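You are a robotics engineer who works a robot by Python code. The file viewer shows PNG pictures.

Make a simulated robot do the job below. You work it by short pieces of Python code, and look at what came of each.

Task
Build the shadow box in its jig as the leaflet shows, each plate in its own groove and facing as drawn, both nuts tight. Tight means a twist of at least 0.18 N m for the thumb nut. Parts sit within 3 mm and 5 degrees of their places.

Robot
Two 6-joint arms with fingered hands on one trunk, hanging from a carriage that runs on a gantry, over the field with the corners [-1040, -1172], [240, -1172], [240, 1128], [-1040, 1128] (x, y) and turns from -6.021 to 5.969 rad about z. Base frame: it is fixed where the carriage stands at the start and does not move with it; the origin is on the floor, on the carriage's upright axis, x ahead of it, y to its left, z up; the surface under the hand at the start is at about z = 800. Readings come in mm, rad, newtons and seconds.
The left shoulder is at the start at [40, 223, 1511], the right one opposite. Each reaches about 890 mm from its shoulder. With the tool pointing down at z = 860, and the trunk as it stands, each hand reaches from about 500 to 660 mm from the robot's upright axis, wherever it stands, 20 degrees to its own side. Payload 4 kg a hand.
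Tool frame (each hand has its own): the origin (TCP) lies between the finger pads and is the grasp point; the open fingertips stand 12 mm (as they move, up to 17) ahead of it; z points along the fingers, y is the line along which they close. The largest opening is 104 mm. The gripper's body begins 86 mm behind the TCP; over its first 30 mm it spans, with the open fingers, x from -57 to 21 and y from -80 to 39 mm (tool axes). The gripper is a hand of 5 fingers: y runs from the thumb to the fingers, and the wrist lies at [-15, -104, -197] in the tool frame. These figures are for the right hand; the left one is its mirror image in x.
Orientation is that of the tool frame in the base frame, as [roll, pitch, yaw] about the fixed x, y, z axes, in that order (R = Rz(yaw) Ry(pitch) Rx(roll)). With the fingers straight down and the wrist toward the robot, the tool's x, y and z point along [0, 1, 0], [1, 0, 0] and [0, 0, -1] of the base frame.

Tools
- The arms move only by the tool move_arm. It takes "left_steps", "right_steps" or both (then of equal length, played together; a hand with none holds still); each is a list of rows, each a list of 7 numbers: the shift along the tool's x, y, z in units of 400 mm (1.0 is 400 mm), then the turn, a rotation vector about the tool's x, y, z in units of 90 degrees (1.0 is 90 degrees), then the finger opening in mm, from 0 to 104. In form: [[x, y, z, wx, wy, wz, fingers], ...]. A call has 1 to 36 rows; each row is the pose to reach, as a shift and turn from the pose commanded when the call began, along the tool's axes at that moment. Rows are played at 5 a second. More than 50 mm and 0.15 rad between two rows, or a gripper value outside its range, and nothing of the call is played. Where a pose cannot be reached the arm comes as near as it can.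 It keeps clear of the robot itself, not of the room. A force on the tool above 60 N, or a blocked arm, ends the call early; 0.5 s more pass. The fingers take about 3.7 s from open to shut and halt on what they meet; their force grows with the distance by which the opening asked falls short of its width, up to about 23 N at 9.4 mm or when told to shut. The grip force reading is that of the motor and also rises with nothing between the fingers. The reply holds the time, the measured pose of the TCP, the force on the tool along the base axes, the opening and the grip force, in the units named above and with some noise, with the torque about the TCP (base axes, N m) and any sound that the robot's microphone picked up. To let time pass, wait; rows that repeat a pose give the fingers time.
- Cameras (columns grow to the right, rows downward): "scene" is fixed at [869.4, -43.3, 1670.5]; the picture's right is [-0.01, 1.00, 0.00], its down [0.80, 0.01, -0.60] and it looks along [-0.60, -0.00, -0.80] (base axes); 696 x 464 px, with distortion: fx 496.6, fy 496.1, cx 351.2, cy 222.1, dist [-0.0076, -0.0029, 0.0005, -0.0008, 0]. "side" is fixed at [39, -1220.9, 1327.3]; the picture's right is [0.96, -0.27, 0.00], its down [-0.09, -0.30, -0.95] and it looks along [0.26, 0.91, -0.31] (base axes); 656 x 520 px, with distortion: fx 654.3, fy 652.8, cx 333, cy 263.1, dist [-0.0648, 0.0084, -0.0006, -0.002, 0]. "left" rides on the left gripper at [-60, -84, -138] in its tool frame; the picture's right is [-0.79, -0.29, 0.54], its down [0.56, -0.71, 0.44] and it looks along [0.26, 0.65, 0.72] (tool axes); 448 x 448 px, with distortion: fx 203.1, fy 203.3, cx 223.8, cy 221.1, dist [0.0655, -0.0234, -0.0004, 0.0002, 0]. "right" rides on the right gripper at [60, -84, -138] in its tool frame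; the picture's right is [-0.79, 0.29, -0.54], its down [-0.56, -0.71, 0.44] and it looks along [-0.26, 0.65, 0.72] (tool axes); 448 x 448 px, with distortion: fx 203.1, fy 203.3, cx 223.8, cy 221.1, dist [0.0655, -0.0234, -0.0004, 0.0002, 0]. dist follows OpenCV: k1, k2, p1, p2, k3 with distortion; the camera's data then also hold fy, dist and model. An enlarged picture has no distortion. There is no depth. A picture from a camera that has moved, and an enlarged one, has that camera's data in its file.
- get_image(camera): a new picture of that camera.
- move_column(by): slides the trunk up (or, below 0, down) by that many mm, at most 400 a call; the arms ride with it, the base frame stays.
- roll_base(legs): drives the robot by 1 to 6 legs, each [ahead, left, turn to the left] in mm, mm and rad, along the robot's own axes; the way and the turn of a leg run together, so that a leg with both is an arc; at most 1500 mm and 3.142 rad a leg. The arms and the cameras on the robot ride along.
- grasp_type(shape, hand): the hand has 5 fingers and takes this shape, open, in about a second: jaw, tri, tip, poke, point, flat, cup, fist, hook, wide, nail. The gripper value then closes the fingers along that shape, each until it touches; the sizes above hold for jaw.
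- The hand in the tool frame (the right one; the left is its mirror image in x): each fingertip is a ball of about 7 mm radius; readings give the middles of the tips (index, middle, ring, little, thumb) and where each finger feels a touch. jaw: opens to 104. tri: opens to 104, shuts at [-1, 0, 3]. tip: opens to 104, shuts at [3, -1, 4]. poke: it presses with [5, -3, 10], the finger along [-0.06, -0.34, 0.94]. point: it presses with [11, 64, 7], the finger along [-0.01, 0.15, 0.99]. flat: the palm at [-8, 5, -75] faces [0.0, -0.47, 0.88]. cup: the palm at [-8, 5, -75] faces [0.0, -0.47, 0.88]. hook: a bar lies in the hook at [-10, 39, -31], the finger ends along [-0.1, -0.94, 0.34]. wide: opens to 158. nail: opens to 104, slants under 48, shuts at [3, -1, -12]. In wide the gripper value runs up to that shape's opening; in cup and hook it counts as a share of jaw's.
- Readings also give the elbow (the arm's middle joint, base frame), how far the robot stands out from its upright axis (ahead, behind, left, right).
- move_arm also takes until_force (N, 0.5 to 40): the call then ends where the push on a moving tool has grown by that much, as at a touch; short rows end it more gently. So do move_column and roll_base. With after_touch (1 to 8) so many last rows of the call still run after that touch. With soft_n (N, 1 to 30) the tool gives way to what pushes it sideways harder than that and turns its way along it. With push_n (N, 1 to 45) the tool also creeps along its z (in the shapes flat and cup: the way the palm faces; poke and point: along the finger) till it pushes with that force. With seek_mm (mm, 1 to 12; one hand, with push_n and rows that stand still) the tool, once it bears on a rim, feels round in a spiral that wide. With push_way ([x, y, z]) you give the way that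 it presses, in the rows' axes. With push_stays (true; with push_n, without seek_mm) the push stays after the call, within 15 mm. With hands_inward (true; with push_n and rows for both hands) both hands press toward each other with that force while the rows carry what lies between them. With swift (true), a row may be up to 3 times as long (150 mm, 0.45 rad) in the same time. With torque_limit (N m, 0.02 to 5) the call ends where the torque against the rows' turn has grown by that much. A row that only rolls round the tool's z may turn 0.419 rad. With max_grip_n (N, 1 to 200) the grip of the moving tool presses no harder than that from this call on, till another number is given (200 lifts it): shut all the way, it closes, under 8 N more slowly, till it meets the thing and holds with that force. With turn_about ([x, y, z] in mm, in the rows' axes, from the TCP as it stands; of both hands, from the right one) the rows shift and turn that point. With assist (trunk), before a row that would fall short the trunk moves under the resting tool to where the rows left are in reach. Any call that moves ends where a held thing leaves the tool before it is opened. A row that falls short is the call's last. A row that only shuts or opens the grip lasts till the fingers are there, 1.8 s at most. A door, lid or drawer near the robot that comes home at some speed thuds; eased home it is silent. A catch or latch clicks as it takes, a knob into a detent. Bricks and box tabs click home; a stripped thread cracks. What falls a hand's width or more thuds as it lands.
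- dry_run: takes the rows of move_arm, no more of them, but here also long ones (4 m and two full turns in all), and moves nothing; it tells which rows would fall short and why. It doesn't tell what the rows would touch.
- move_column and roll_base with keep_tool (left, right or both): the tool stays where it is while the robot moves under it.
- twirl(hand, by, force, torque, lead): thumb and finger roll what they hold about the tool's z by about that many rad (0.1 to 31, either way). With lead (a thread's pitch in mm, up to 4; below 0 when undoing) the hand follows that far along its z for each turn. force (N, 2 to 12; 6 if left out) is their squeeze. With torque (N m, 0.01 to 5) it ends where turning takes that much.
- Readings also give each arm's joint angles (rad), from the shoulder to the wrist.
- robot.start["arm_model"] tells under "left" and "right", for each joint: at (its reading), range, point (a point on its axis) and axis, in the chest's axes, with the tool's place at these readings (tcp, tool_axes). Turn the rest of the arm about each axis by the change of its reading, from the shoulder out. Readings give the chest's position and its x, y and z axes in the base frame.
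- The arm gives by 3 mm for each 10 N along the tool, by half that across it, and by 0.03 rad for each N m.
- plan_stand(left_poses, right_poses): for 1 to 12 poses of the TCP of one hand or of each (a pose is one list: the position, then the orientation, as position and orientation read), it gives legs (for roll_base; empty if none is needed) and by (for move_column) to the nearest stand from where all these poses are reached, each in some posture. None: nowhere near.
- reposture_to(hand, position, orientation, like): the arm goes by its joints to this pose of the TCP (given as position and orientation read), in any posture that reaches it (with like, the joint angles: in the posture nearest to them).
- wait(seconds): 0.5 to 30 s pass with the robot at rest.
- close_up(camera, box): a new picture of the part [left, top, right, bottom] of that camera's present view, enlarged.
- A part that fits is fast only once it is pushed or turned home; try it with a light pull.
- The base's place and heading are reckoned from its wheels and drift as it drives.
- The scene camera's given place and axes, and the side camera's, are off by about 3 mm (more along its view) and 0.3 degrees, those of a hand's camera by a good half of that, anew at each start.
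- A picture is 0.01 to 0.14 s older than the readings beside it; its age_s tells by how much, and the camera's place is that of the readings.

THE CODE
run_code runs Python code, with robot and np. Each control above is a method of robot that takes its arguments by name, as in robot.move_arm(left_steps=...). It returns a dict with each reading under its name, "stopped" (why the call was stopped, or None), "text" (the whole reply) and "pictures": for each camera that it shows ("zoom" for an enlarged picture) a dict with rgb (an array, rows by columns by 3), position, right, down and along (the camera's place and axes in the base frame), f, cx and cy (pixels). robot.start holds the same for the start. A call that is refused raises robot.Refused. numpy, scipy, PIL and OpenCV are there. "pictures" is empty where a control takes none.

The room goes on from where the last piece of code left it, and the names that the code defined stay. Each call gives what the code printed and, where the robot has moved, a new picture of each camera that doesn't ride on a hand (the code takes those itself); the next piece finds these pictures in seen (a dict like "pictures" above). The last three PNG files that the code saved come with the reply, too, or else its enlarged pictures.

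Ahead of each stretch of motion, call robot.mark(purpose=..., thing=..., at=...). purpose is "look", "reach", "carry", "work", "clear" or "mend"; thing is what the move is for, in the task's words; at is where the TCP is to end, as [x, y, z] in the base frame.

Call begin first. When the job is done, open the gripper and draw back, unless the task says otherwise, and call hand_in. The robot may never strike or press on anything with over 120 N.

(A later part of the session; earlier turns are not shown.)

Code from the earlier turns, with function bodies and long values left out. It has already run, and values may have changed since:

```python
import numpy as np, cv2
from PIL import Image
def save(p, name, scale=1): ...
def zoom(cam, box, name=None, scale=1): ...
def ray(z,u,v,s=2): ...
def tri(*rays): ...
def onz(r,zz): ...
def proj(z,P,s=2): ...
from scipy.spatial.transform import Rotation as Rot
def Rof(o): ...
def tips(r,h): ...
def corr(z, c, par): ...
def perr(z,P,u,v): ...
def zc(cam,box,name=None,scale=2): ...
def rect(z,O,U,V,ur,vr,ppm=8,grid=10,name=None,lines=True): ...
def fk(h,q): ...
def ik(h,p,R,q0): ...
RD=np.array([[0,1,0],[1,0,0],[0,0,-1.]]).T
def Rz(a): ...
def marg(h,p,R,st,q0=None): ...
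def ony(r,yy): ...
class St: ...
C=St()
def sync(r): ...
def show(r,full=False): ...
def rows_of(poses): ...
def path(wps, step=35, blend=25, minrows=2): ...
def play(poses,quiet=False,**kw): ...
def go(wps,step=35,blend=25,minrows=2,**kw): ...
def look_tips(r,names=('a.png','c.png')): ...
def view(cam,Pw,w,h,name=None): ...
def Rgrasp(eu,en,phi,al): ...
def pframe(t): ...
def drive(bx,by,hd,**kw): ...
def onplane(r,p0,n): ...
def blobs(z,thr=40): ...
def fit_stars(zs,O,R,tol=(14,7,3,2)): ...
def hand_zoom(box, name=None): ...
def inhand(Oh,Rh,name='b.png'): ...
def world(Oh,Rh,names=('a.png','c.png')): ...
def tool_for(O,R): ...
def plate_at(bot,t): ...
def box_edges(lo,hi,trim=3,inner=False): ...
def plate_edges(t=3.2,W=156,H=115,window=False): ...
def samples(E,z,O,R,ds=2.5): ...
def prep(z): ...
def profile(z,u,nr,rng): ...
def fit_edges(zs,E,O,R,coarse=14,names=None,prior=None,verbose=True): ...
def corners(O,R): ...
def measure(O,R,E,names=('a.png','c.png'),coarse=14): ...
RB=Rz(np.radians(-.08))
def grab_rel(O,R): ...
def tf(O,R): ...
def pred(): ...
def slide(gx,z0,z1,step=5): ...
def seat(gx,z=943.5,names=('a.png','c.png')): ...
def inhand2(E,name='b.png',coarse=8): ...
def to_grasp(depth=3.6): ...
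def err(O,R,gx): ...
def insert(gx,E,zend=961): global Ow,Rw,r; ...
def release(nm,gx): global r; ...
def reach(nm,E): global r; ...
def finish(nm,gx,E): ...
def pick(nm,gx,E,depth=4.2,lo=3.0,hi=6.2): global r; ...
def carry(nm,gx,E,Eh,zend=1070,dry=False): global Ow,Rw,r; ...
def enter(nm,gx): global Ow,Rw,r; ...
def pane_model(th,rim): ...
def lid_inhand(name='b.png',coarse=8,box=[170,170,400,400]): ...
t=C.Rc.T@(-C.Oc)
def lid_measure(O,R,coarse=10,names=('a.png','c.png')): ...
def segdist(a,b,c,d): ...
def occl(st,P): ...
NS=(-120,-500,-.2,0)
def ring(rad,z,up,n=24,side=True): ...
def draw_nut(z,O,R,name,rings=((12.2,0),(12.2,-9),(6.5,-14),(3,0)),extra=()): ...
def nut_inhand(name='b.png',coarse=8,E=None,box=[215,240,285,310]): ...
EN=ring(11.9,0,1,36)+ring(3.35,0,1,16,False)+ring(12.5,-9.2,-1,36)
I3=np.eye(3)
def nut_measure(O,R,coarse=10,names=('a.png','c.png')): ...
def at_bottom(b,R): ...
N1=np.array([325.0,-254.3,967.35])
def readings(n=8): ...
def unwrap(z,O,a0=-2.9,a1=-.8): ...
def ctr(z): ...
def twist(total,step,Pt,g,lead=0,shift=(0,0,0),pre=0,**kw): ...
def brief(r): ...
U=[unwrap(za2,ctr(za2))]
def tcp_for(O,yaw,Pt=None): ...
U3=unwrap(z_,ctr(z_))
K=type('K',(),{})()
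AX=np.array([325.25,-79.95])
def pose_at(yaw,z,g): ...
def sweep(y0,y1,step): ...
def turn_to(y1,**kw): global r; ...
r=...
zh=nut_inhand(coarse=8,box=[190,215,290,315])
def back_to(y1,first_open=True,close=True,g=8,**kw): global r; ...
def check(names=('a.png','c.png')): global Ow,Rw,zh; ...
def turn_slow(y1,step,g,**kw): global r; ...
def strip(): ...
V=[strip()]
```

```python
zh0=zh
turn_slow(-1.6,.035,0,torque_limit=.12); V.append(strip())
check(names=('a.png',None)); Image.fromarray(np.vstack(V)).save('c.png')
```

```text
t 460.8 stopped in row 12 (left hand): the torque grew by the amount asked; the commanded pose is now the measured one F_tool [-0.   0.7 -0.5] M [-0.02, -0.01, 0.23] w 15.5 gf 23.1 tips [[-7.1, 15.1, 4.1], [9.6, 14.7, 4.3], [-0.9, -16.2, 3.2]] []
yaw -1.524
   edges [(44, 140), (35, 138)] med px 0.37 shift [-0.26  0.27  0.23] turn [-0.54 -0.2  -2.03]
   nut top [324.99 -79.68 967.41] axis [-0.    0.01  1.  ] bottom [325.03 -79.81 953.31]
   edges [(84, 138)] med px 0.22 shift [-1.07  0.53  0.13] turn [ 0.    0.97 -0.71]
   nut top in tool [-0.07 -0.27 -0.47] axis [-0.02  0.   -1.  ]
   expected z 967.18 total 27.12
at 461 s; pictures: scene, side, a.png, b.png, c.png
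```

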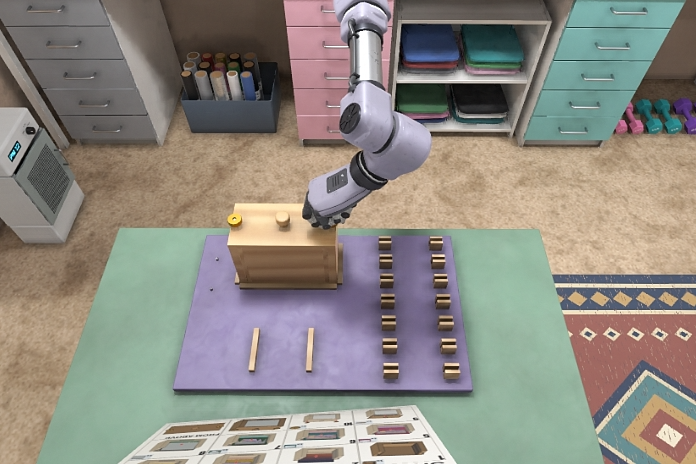

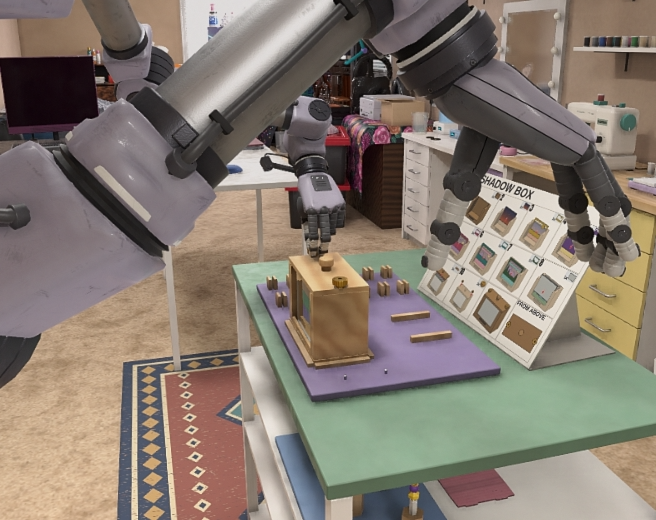

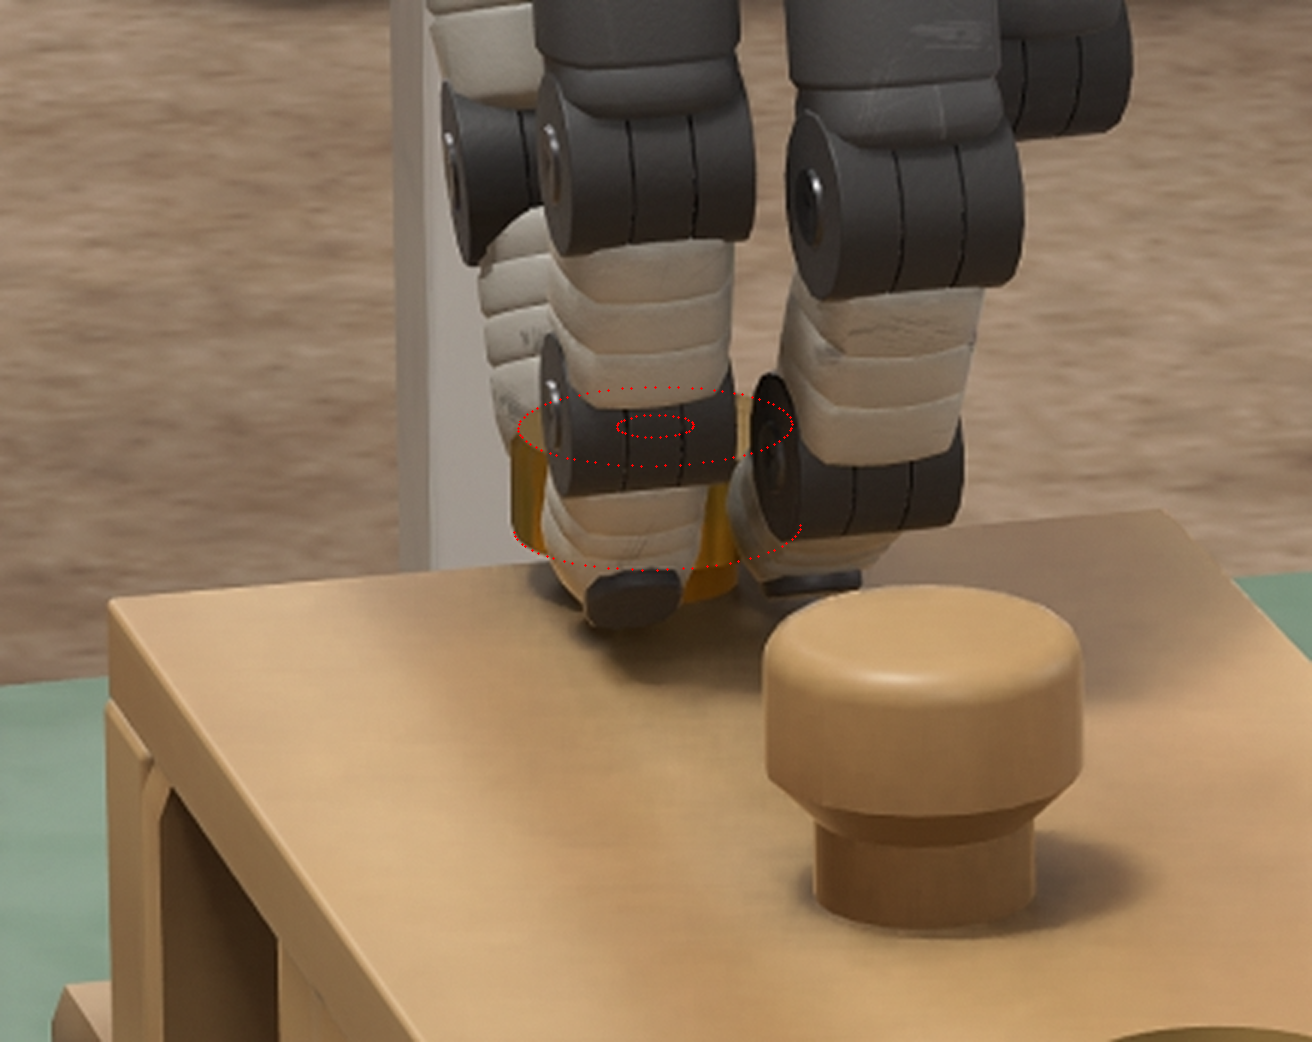

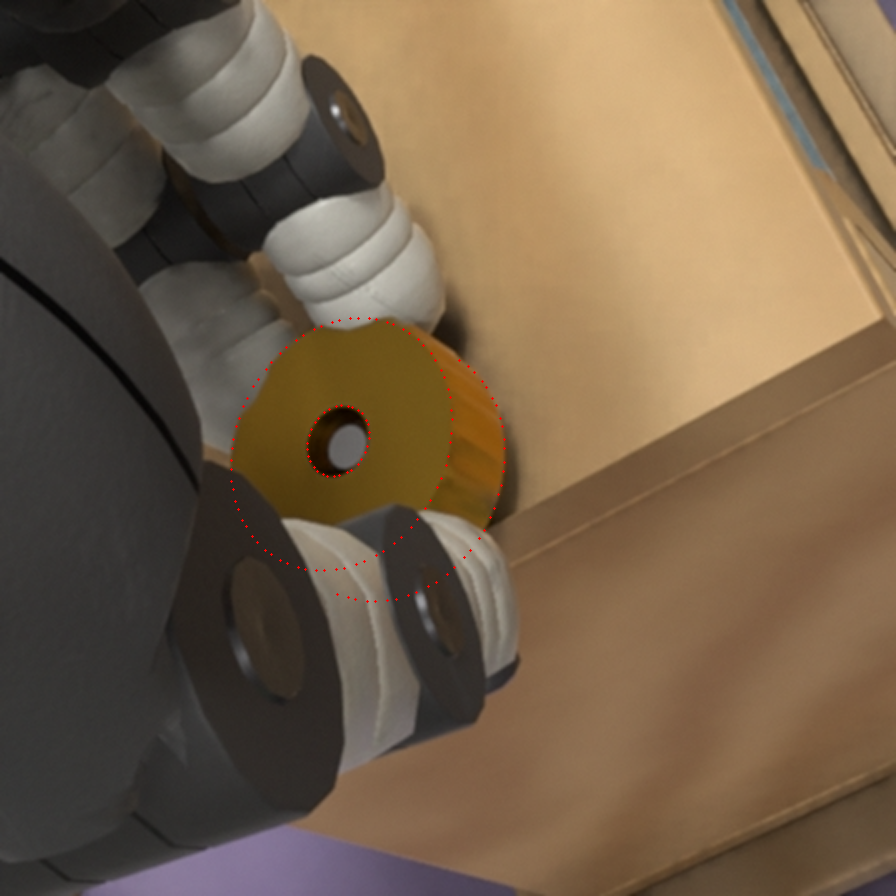

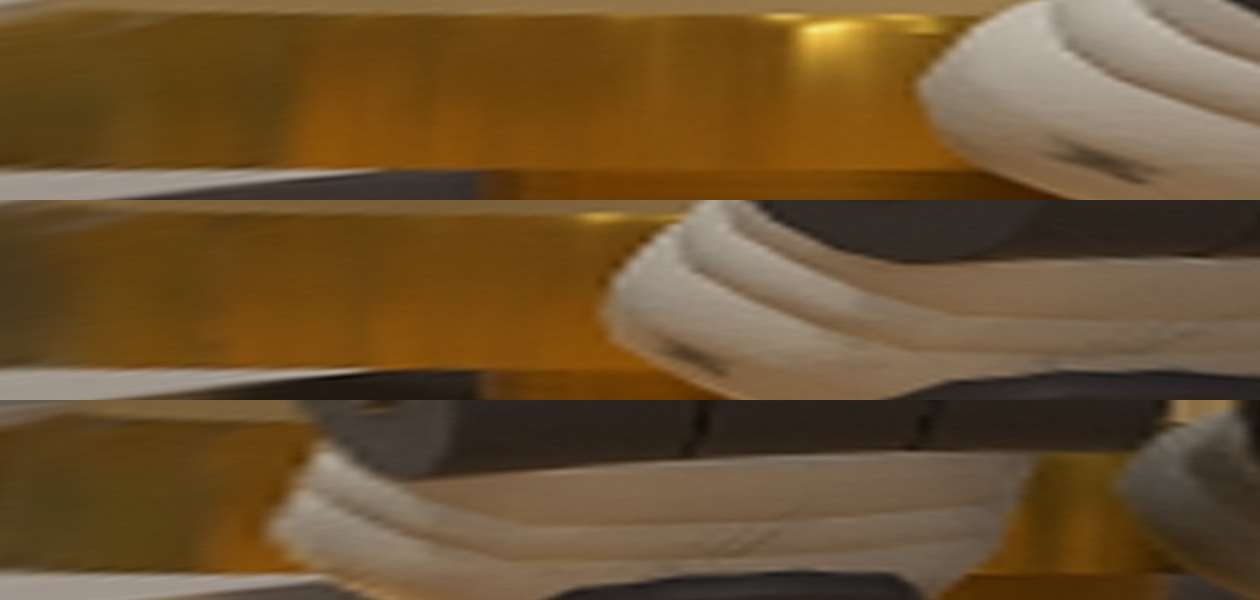

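```python
r=twist(.12,.03,np.array([0.2,-.5,0]),0,torque_limit=.07,quiet=True); brief(r)
check(names=('a.png',None))
```

```text
t 462.4 stopped in row 4 (left hand): the torque grew by the amount asked; the commanded pose is now the measured one F_tool [-0.7  0.  -0.9] M [-0.04, -0.01, 0.32] w 15.5 gf 23.4 tips [[-7.1, 15.1, 4.1], [9.6, 14.7, 4.3], [0.0, -16.2, 3.2]] []
   edges [(39, 140), (44, 138)] med px 0.28 shift [-0.05  0.1   0.26] turn [-0.2   0.37 -2.25]
   nut top [325.2  -79.85 967.44] axis [0.01 0.   1.  ] bottom [325.11 -79.89 953.34]
   edges [(79, 138)] med px 0.25 shift [-0.94  0.52  0.2 ] turn [0.43 0.74 1.04]
   nut top in tool [ 0.06 -0.28 -0.4 ] axis [-0.01  0.01 -1.  ]
   expected z 967.18 total 27.12
at 462 s; pictures: scene, side, a.png, b.png
```

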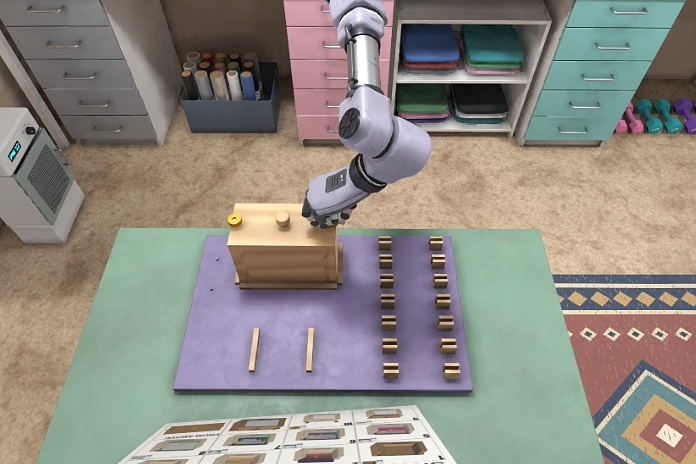

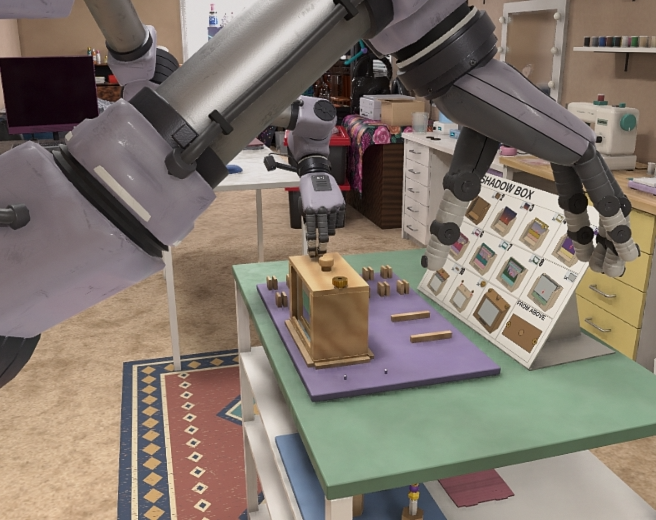

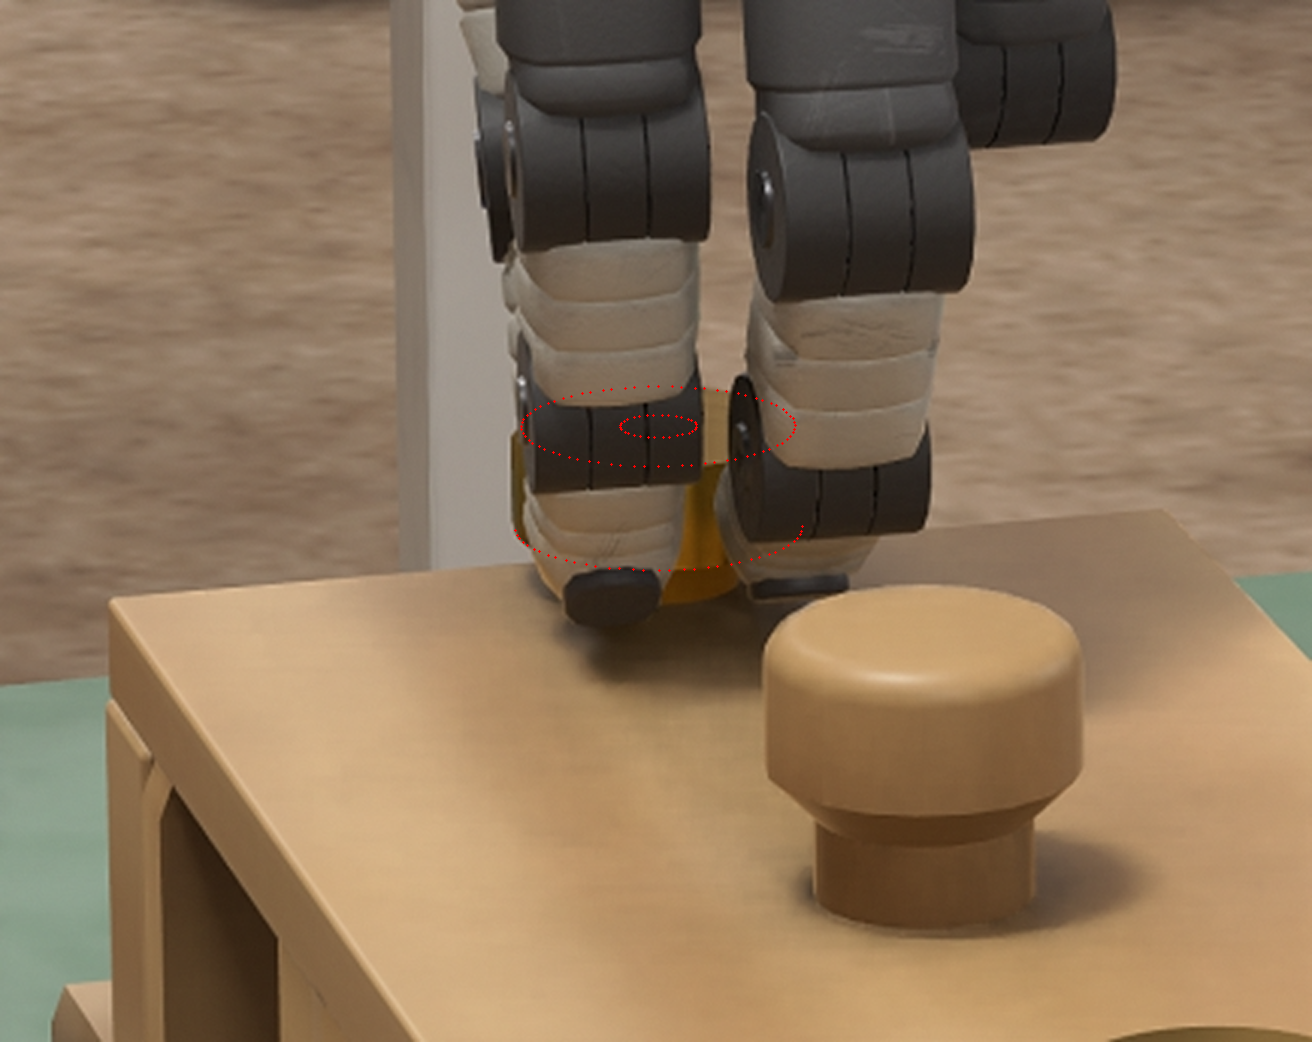

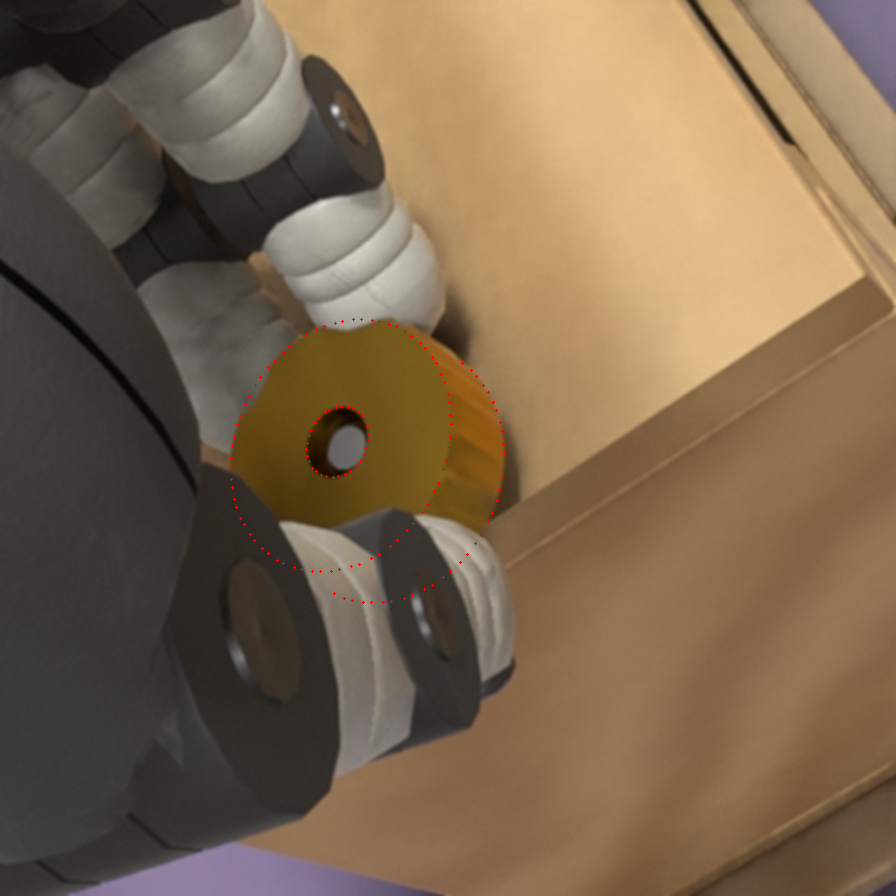

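```python
end=np.array([215,-100,1075.])
robot.mark(purpose='clear',thing='thumb nut',at=[float(v) for v in end])
p0=C.p.copy()
ps=path([(p0+[0,0,45],None,38),([290,-85,1060],Rz(-1.2)@RD,104),(end,Rz(-.3)@RD,104)],30,14)
q=np.array(r['left_joint angles']); mm=[]
for p,R,g_ in ps: m,q=marg('left',p,R,NS,q); mm.append(round(float(m),2))
print(mm); assert min(mm)>.08
t=robot.dry_run(left_steps=rows_of(ps))['text']; print(t); assert t.startswith('every row')
r=play([(p0,C.R,38)]+ps)
Ol,Rl=lid_measure(np.array([325.3,-167.4,953.4]),RB,coarse=6,names=(None,None))
for c in ([325.2,-254.1,967.6],[325.2,-79.9,967.5]): nut_measure(np.array(c),I3,coarse=8,names=(None,None))
view('side',np.array([325,-168,895.]),80,64,'a.png'); view('scene',np.array([335,-168,915.]),78,52,'c.png')
Image.fromarray(cv2.resize(np.asarray(robot.get_image(camera='left')['pictures']['left']['rgb']).astype(np.uint8),None,fx=2,fy=2)).save('b.png')
```

```text
[0.53, 0.55, 0.66, 0.87, 0.66, 0.11, -0.14, -0.27, -0.4, -0.5, -0.58, -0.63, -0.63, -0.63]
Traceback (most recent call last):
  File "code112", line 7, in <module>
    print(mm); assert min(mm)>.08
                      ^^^^^^^^^^^
AssertionError
at 462 s; pictures: none, as the robot has not moved
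```

```python
for end,ye in (([250,-90,1070],.3),([260,-80,1080],0.),([240,-60,1060],.4),([290,-80,1090],-.5),([300,-80,1100],-1.2)):
    ps=path([(p0+[0,0,45],None,38),(p0*.6+.4*np.array(end)+[0,0,35],Rz(ye*.7-1.63*.3)@RD,104),(end,Rz(ye)@RD,104)],30,14)
    q=np.array(r['left_joint angles']); mm=[]
    for p,R,g_ in ps: m,q=marg('left',p,R,NS,q); mm.append(round(float(m),2))
    print(end,ye,len(ps),min(mm),q)
```

```text
[250, -90, 1070] 0.3 19 -0.21 [-1.04  1.26  0.    2.15 -0.19 -0.88  1.82]
[260, -80, 1080] 0.0 16 -0.53 [-1.15  1.91  0.    2.11  2.86  0.79 -0.84]
[240, -60, 1060] 0.4 20 -0.55 [-1.15  1.7   0.    2.12  2.86  0.96 -0.73]
[290, -80, 1090] -0.5 13 -0.52 [-0.93  1.82  0.    1.83  2.86  0.06 -1.29]
[300, -80, 1100] -1.2 8 -0.18 [-0.79  1.8   0.    1.66  2.75 -0.59 -1.72]
at 462 s; pictures: none, as the robot has not moved
```

```python
best=None
for end,ye in (([190,-190,1015],-.2),([200,-200,1025],-.2),([205,-210,1030],0.),([215,-200,1020],-.1)):
    ps=path([(p0+[0,0,42],None,38),([285,-125,1020],Rz(-1.0)@RD,104),(end,Rz(ye)@RD,104)],30,14)
    q=np.array(r['left_joint angles']); mm=[]; sh=[]
    for p,R,g_ in ps: m,q=marg('left',p,R,NS,q); mm.append(round(float(m),2)); sh.append(q[1])
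    print(end,ye,len(ps),min(mm),round(max(sh),2),q)
    if best is None and min(mm)>.12 and max(sh)<1.35: best=(end,ps)
end,ps=best
t=robot.dry_run(left_steps=rows_of(ps))['text']; print(t); assert t.startswith('every row')
robot.mark(purpose='clear',thing='thumb nut',at=[float(v) for v in end])
r=play([(p0,C.R,38)]+ps)
Ol,Rl=lid_measure(np.array([325.3,-167.4,953.4]),RB,coarse=6,names=(None,None))
for c in ([325.2,-254.1,967.6],[325.2,-79.9,967.5]): nut_measure(np.array(c),I3,coarse=8,names=(None,None))
view('side',np.array([325,-168,895.]),80,64,'a.png'); view('scene',np.array([335,-168,915.]),78,52,'c.png')
Image.fromarray(cv2.resize(np.asarray(robot.get_image(camera='left')['pictures']['left']['rgb']).astype(np.uint8),None,fx=2,fy=2)).save('b.png')
```

```text
[190, -190, 1015] -0.2 15 0.24 1.28 [-0.9   0.63  0.    2.23  0.02 -0.68  0.61]
[200, -200, 1025] -0.2 15 0.25 1.27 [-0.85  0.6   0.    2.26  0.06 -0.75  0.56]
[205, -210, 1030] 0.0 16 0.22 1.27 [-0.77  0.4   0.    2.29 -0.06 -0.92  0.59]
[215, -200, 1020] -0.1 16 0.27 1.26 [-0.77  0.51  0.    2.24  0.03 -0.83  0.57]
every row is in reach
left fingertips at the last pose, as now bent (base frame): [[202.0, -200.0, 1011.0], [205.0, -183.0, 1011.0], [190.0, -163.0, 1080.0], [191.0, -146.0, 1086.0], [173.0, -187.0, 1012.0]]
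t 467.5 stop: None | pos [188.7, -190.5, 1015.8] rot [  0.12   0.02 -12.13] F [0.3, -0.5, 0.4] M [-0.01, -0.01, 0.02] w 96.1 gf 0.1 chest [-120.6, -501.4, 1512.4]
   q [-0.911, 0.651, 0.0, 2.225, 0.021, -0.663, 0.627] tips [[-11.4, 56.5, 3.2], [9.4, 59.6, 4.3], [25.4, -7.1, -55.8], [42.1, -9.1, -61.6], [0.2, -58.7, 0.9]]
   > left joints allow a turn about the tool's z of: [2.269, -2.094]
   cmd [ 190. -190. 1015.]
   edges [(281, 330), (270, 330)] med px 0.28 shift [-0.04  0.22  0.01] turn [ 0.02 -0.17 -0.11]
   lid [ 325.26 -167.18  953.41] rot [ 0.02 -0.17 -0.19] holes (underside) [[325.57, -80.18, 945.14], [325.0, -254.18, 945.07]]
   edges [(119, 140), (139, 140)] med px 0.31 shift [-0.5   0.14  0.21] turn [-0.03  0.77  0.43]
   nut top [ 324.7  -253.96  967.81] axis [0.01 0.   1.  ] bottom [ 324.51 -253.97  953.71]
   edges [(134, 140), (136, 138)] med px 0.35 shift [-0.01 -0.01  0.07] turn [0.06 0.42 0.04]
   nut top [325.19 -79.91 967.57] axis [ 0.01 -0.    1.  ] bottom [325.09 -79.89 953.48]
at 471 s; pictures: scene, side, a.png, c.png, b.png
```

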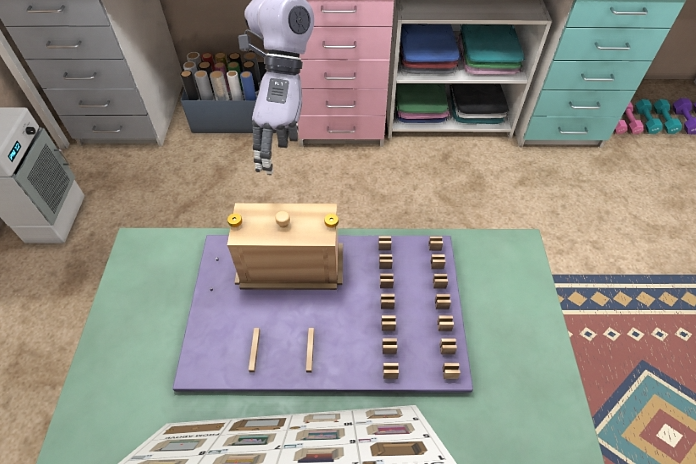

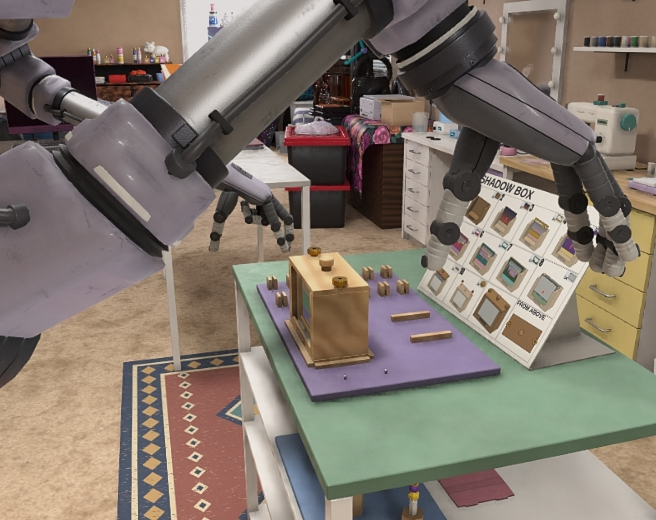

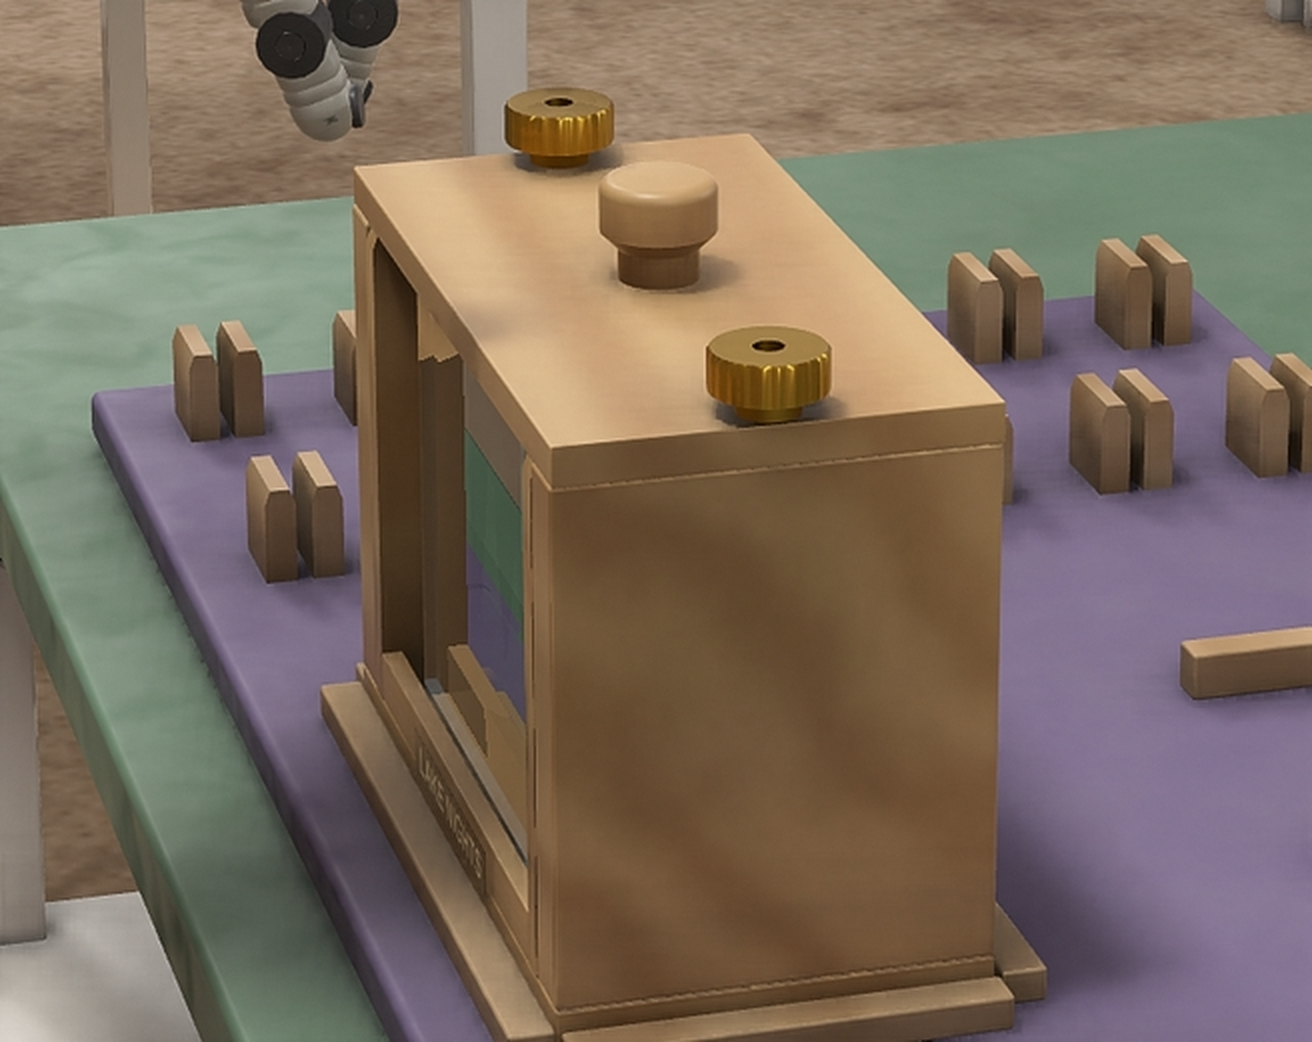

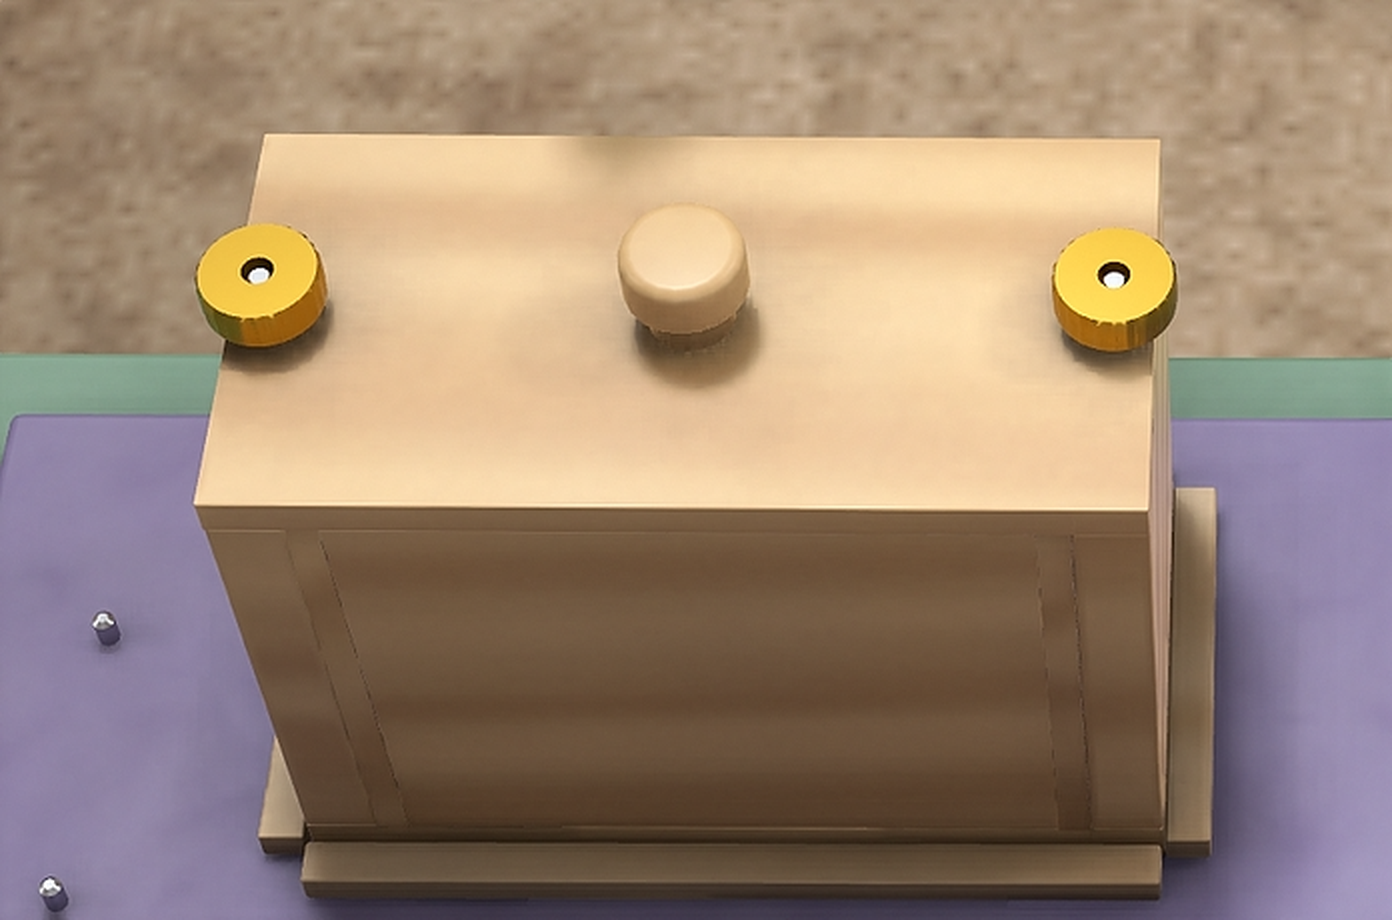

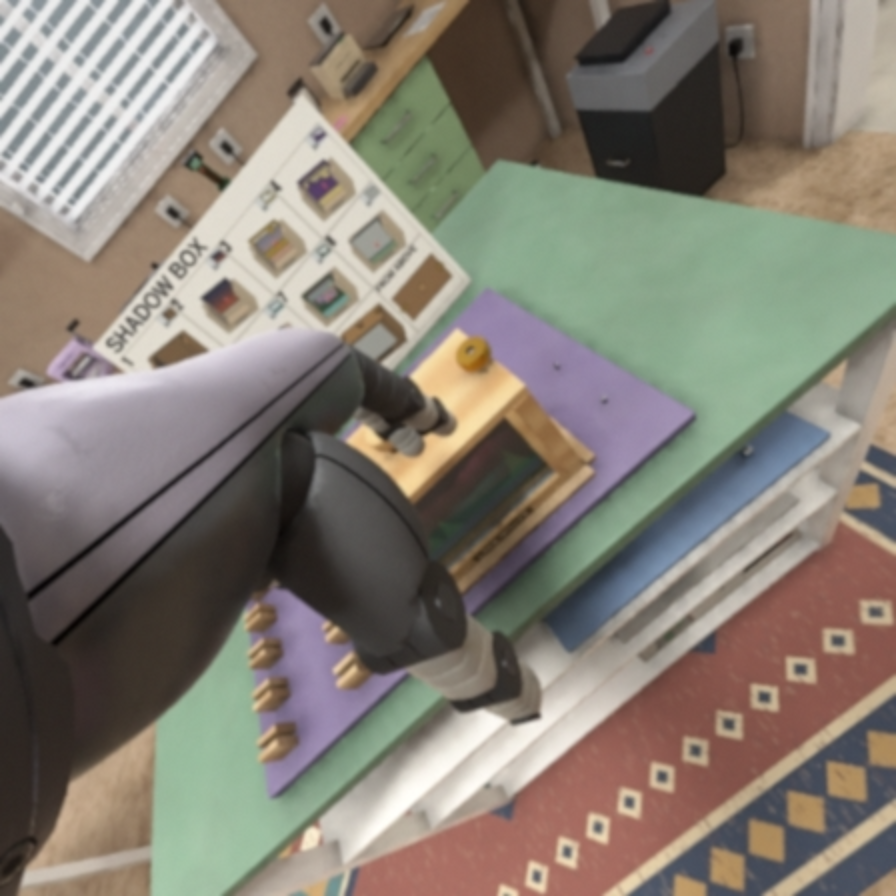

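```python
z=zoom('left',[195,185,305,295],None,2)
im=(255*(np.asarray(z['rgb'])/255.)**.55).astype(np.uint8); Image.fromarray(cv2.resize(im,None,fx=2,fy=2)).save('b.png')
z_=view('side',N1-[0,0,7],16,13); Image.fromarray(np.vstack([U[1],U3,unwrap(z_,ctr(z_))])).save('a.png')
```

```text
at 473 s; pictures: b.png, a.png
```

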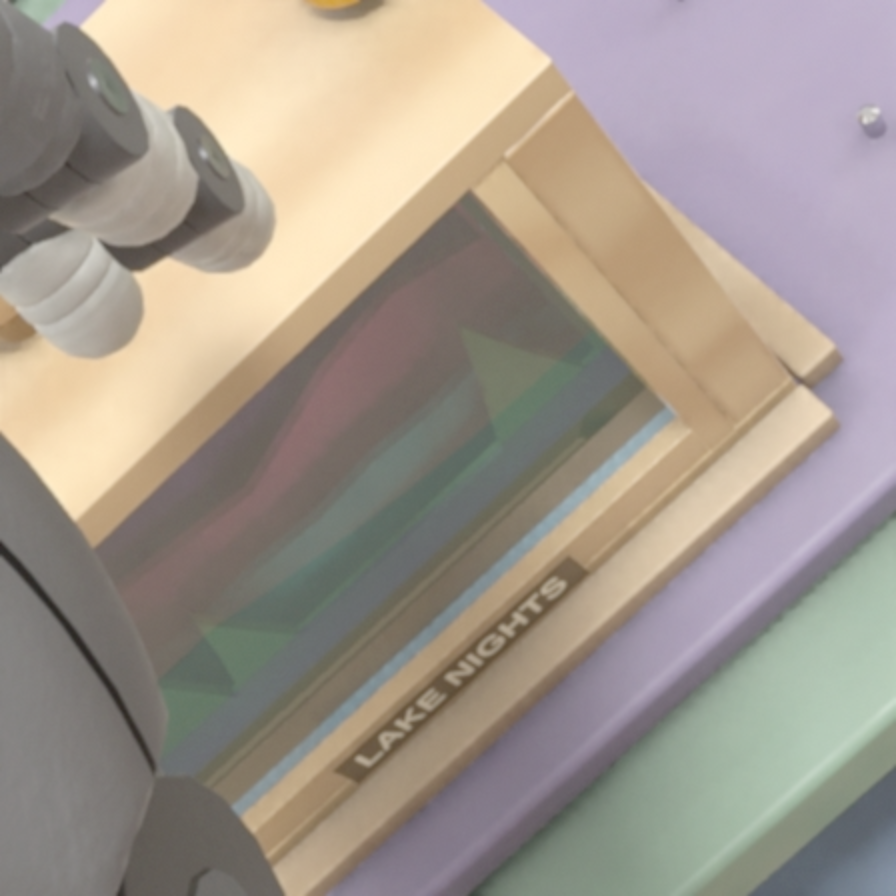

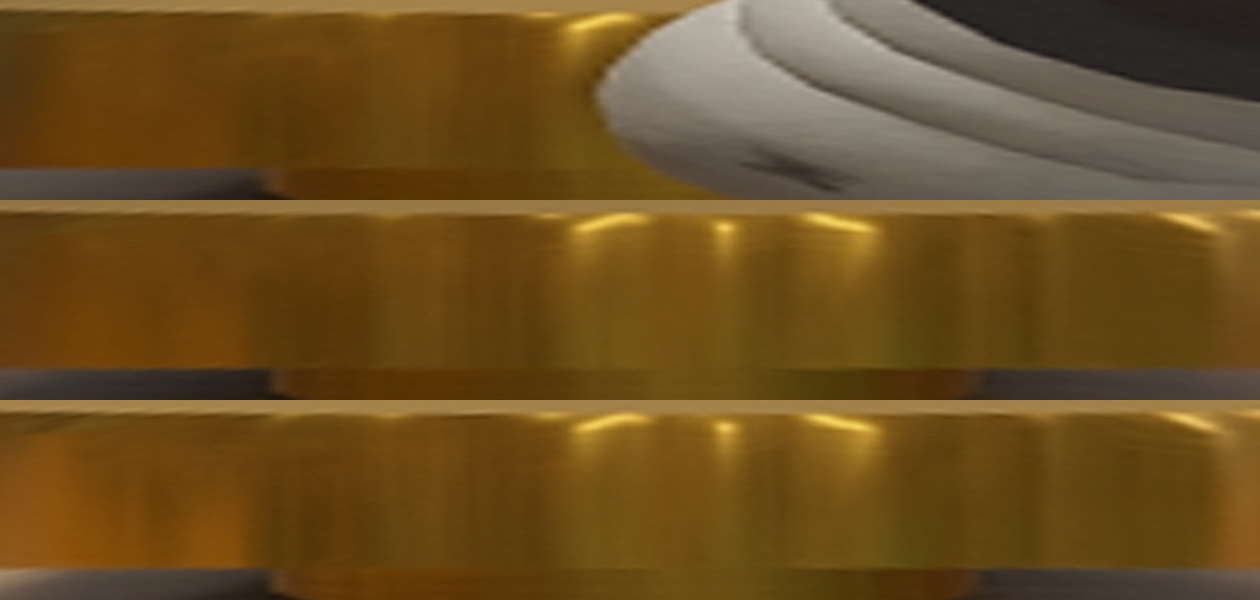

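Request:
hand_in()

```text
Handed in.
```

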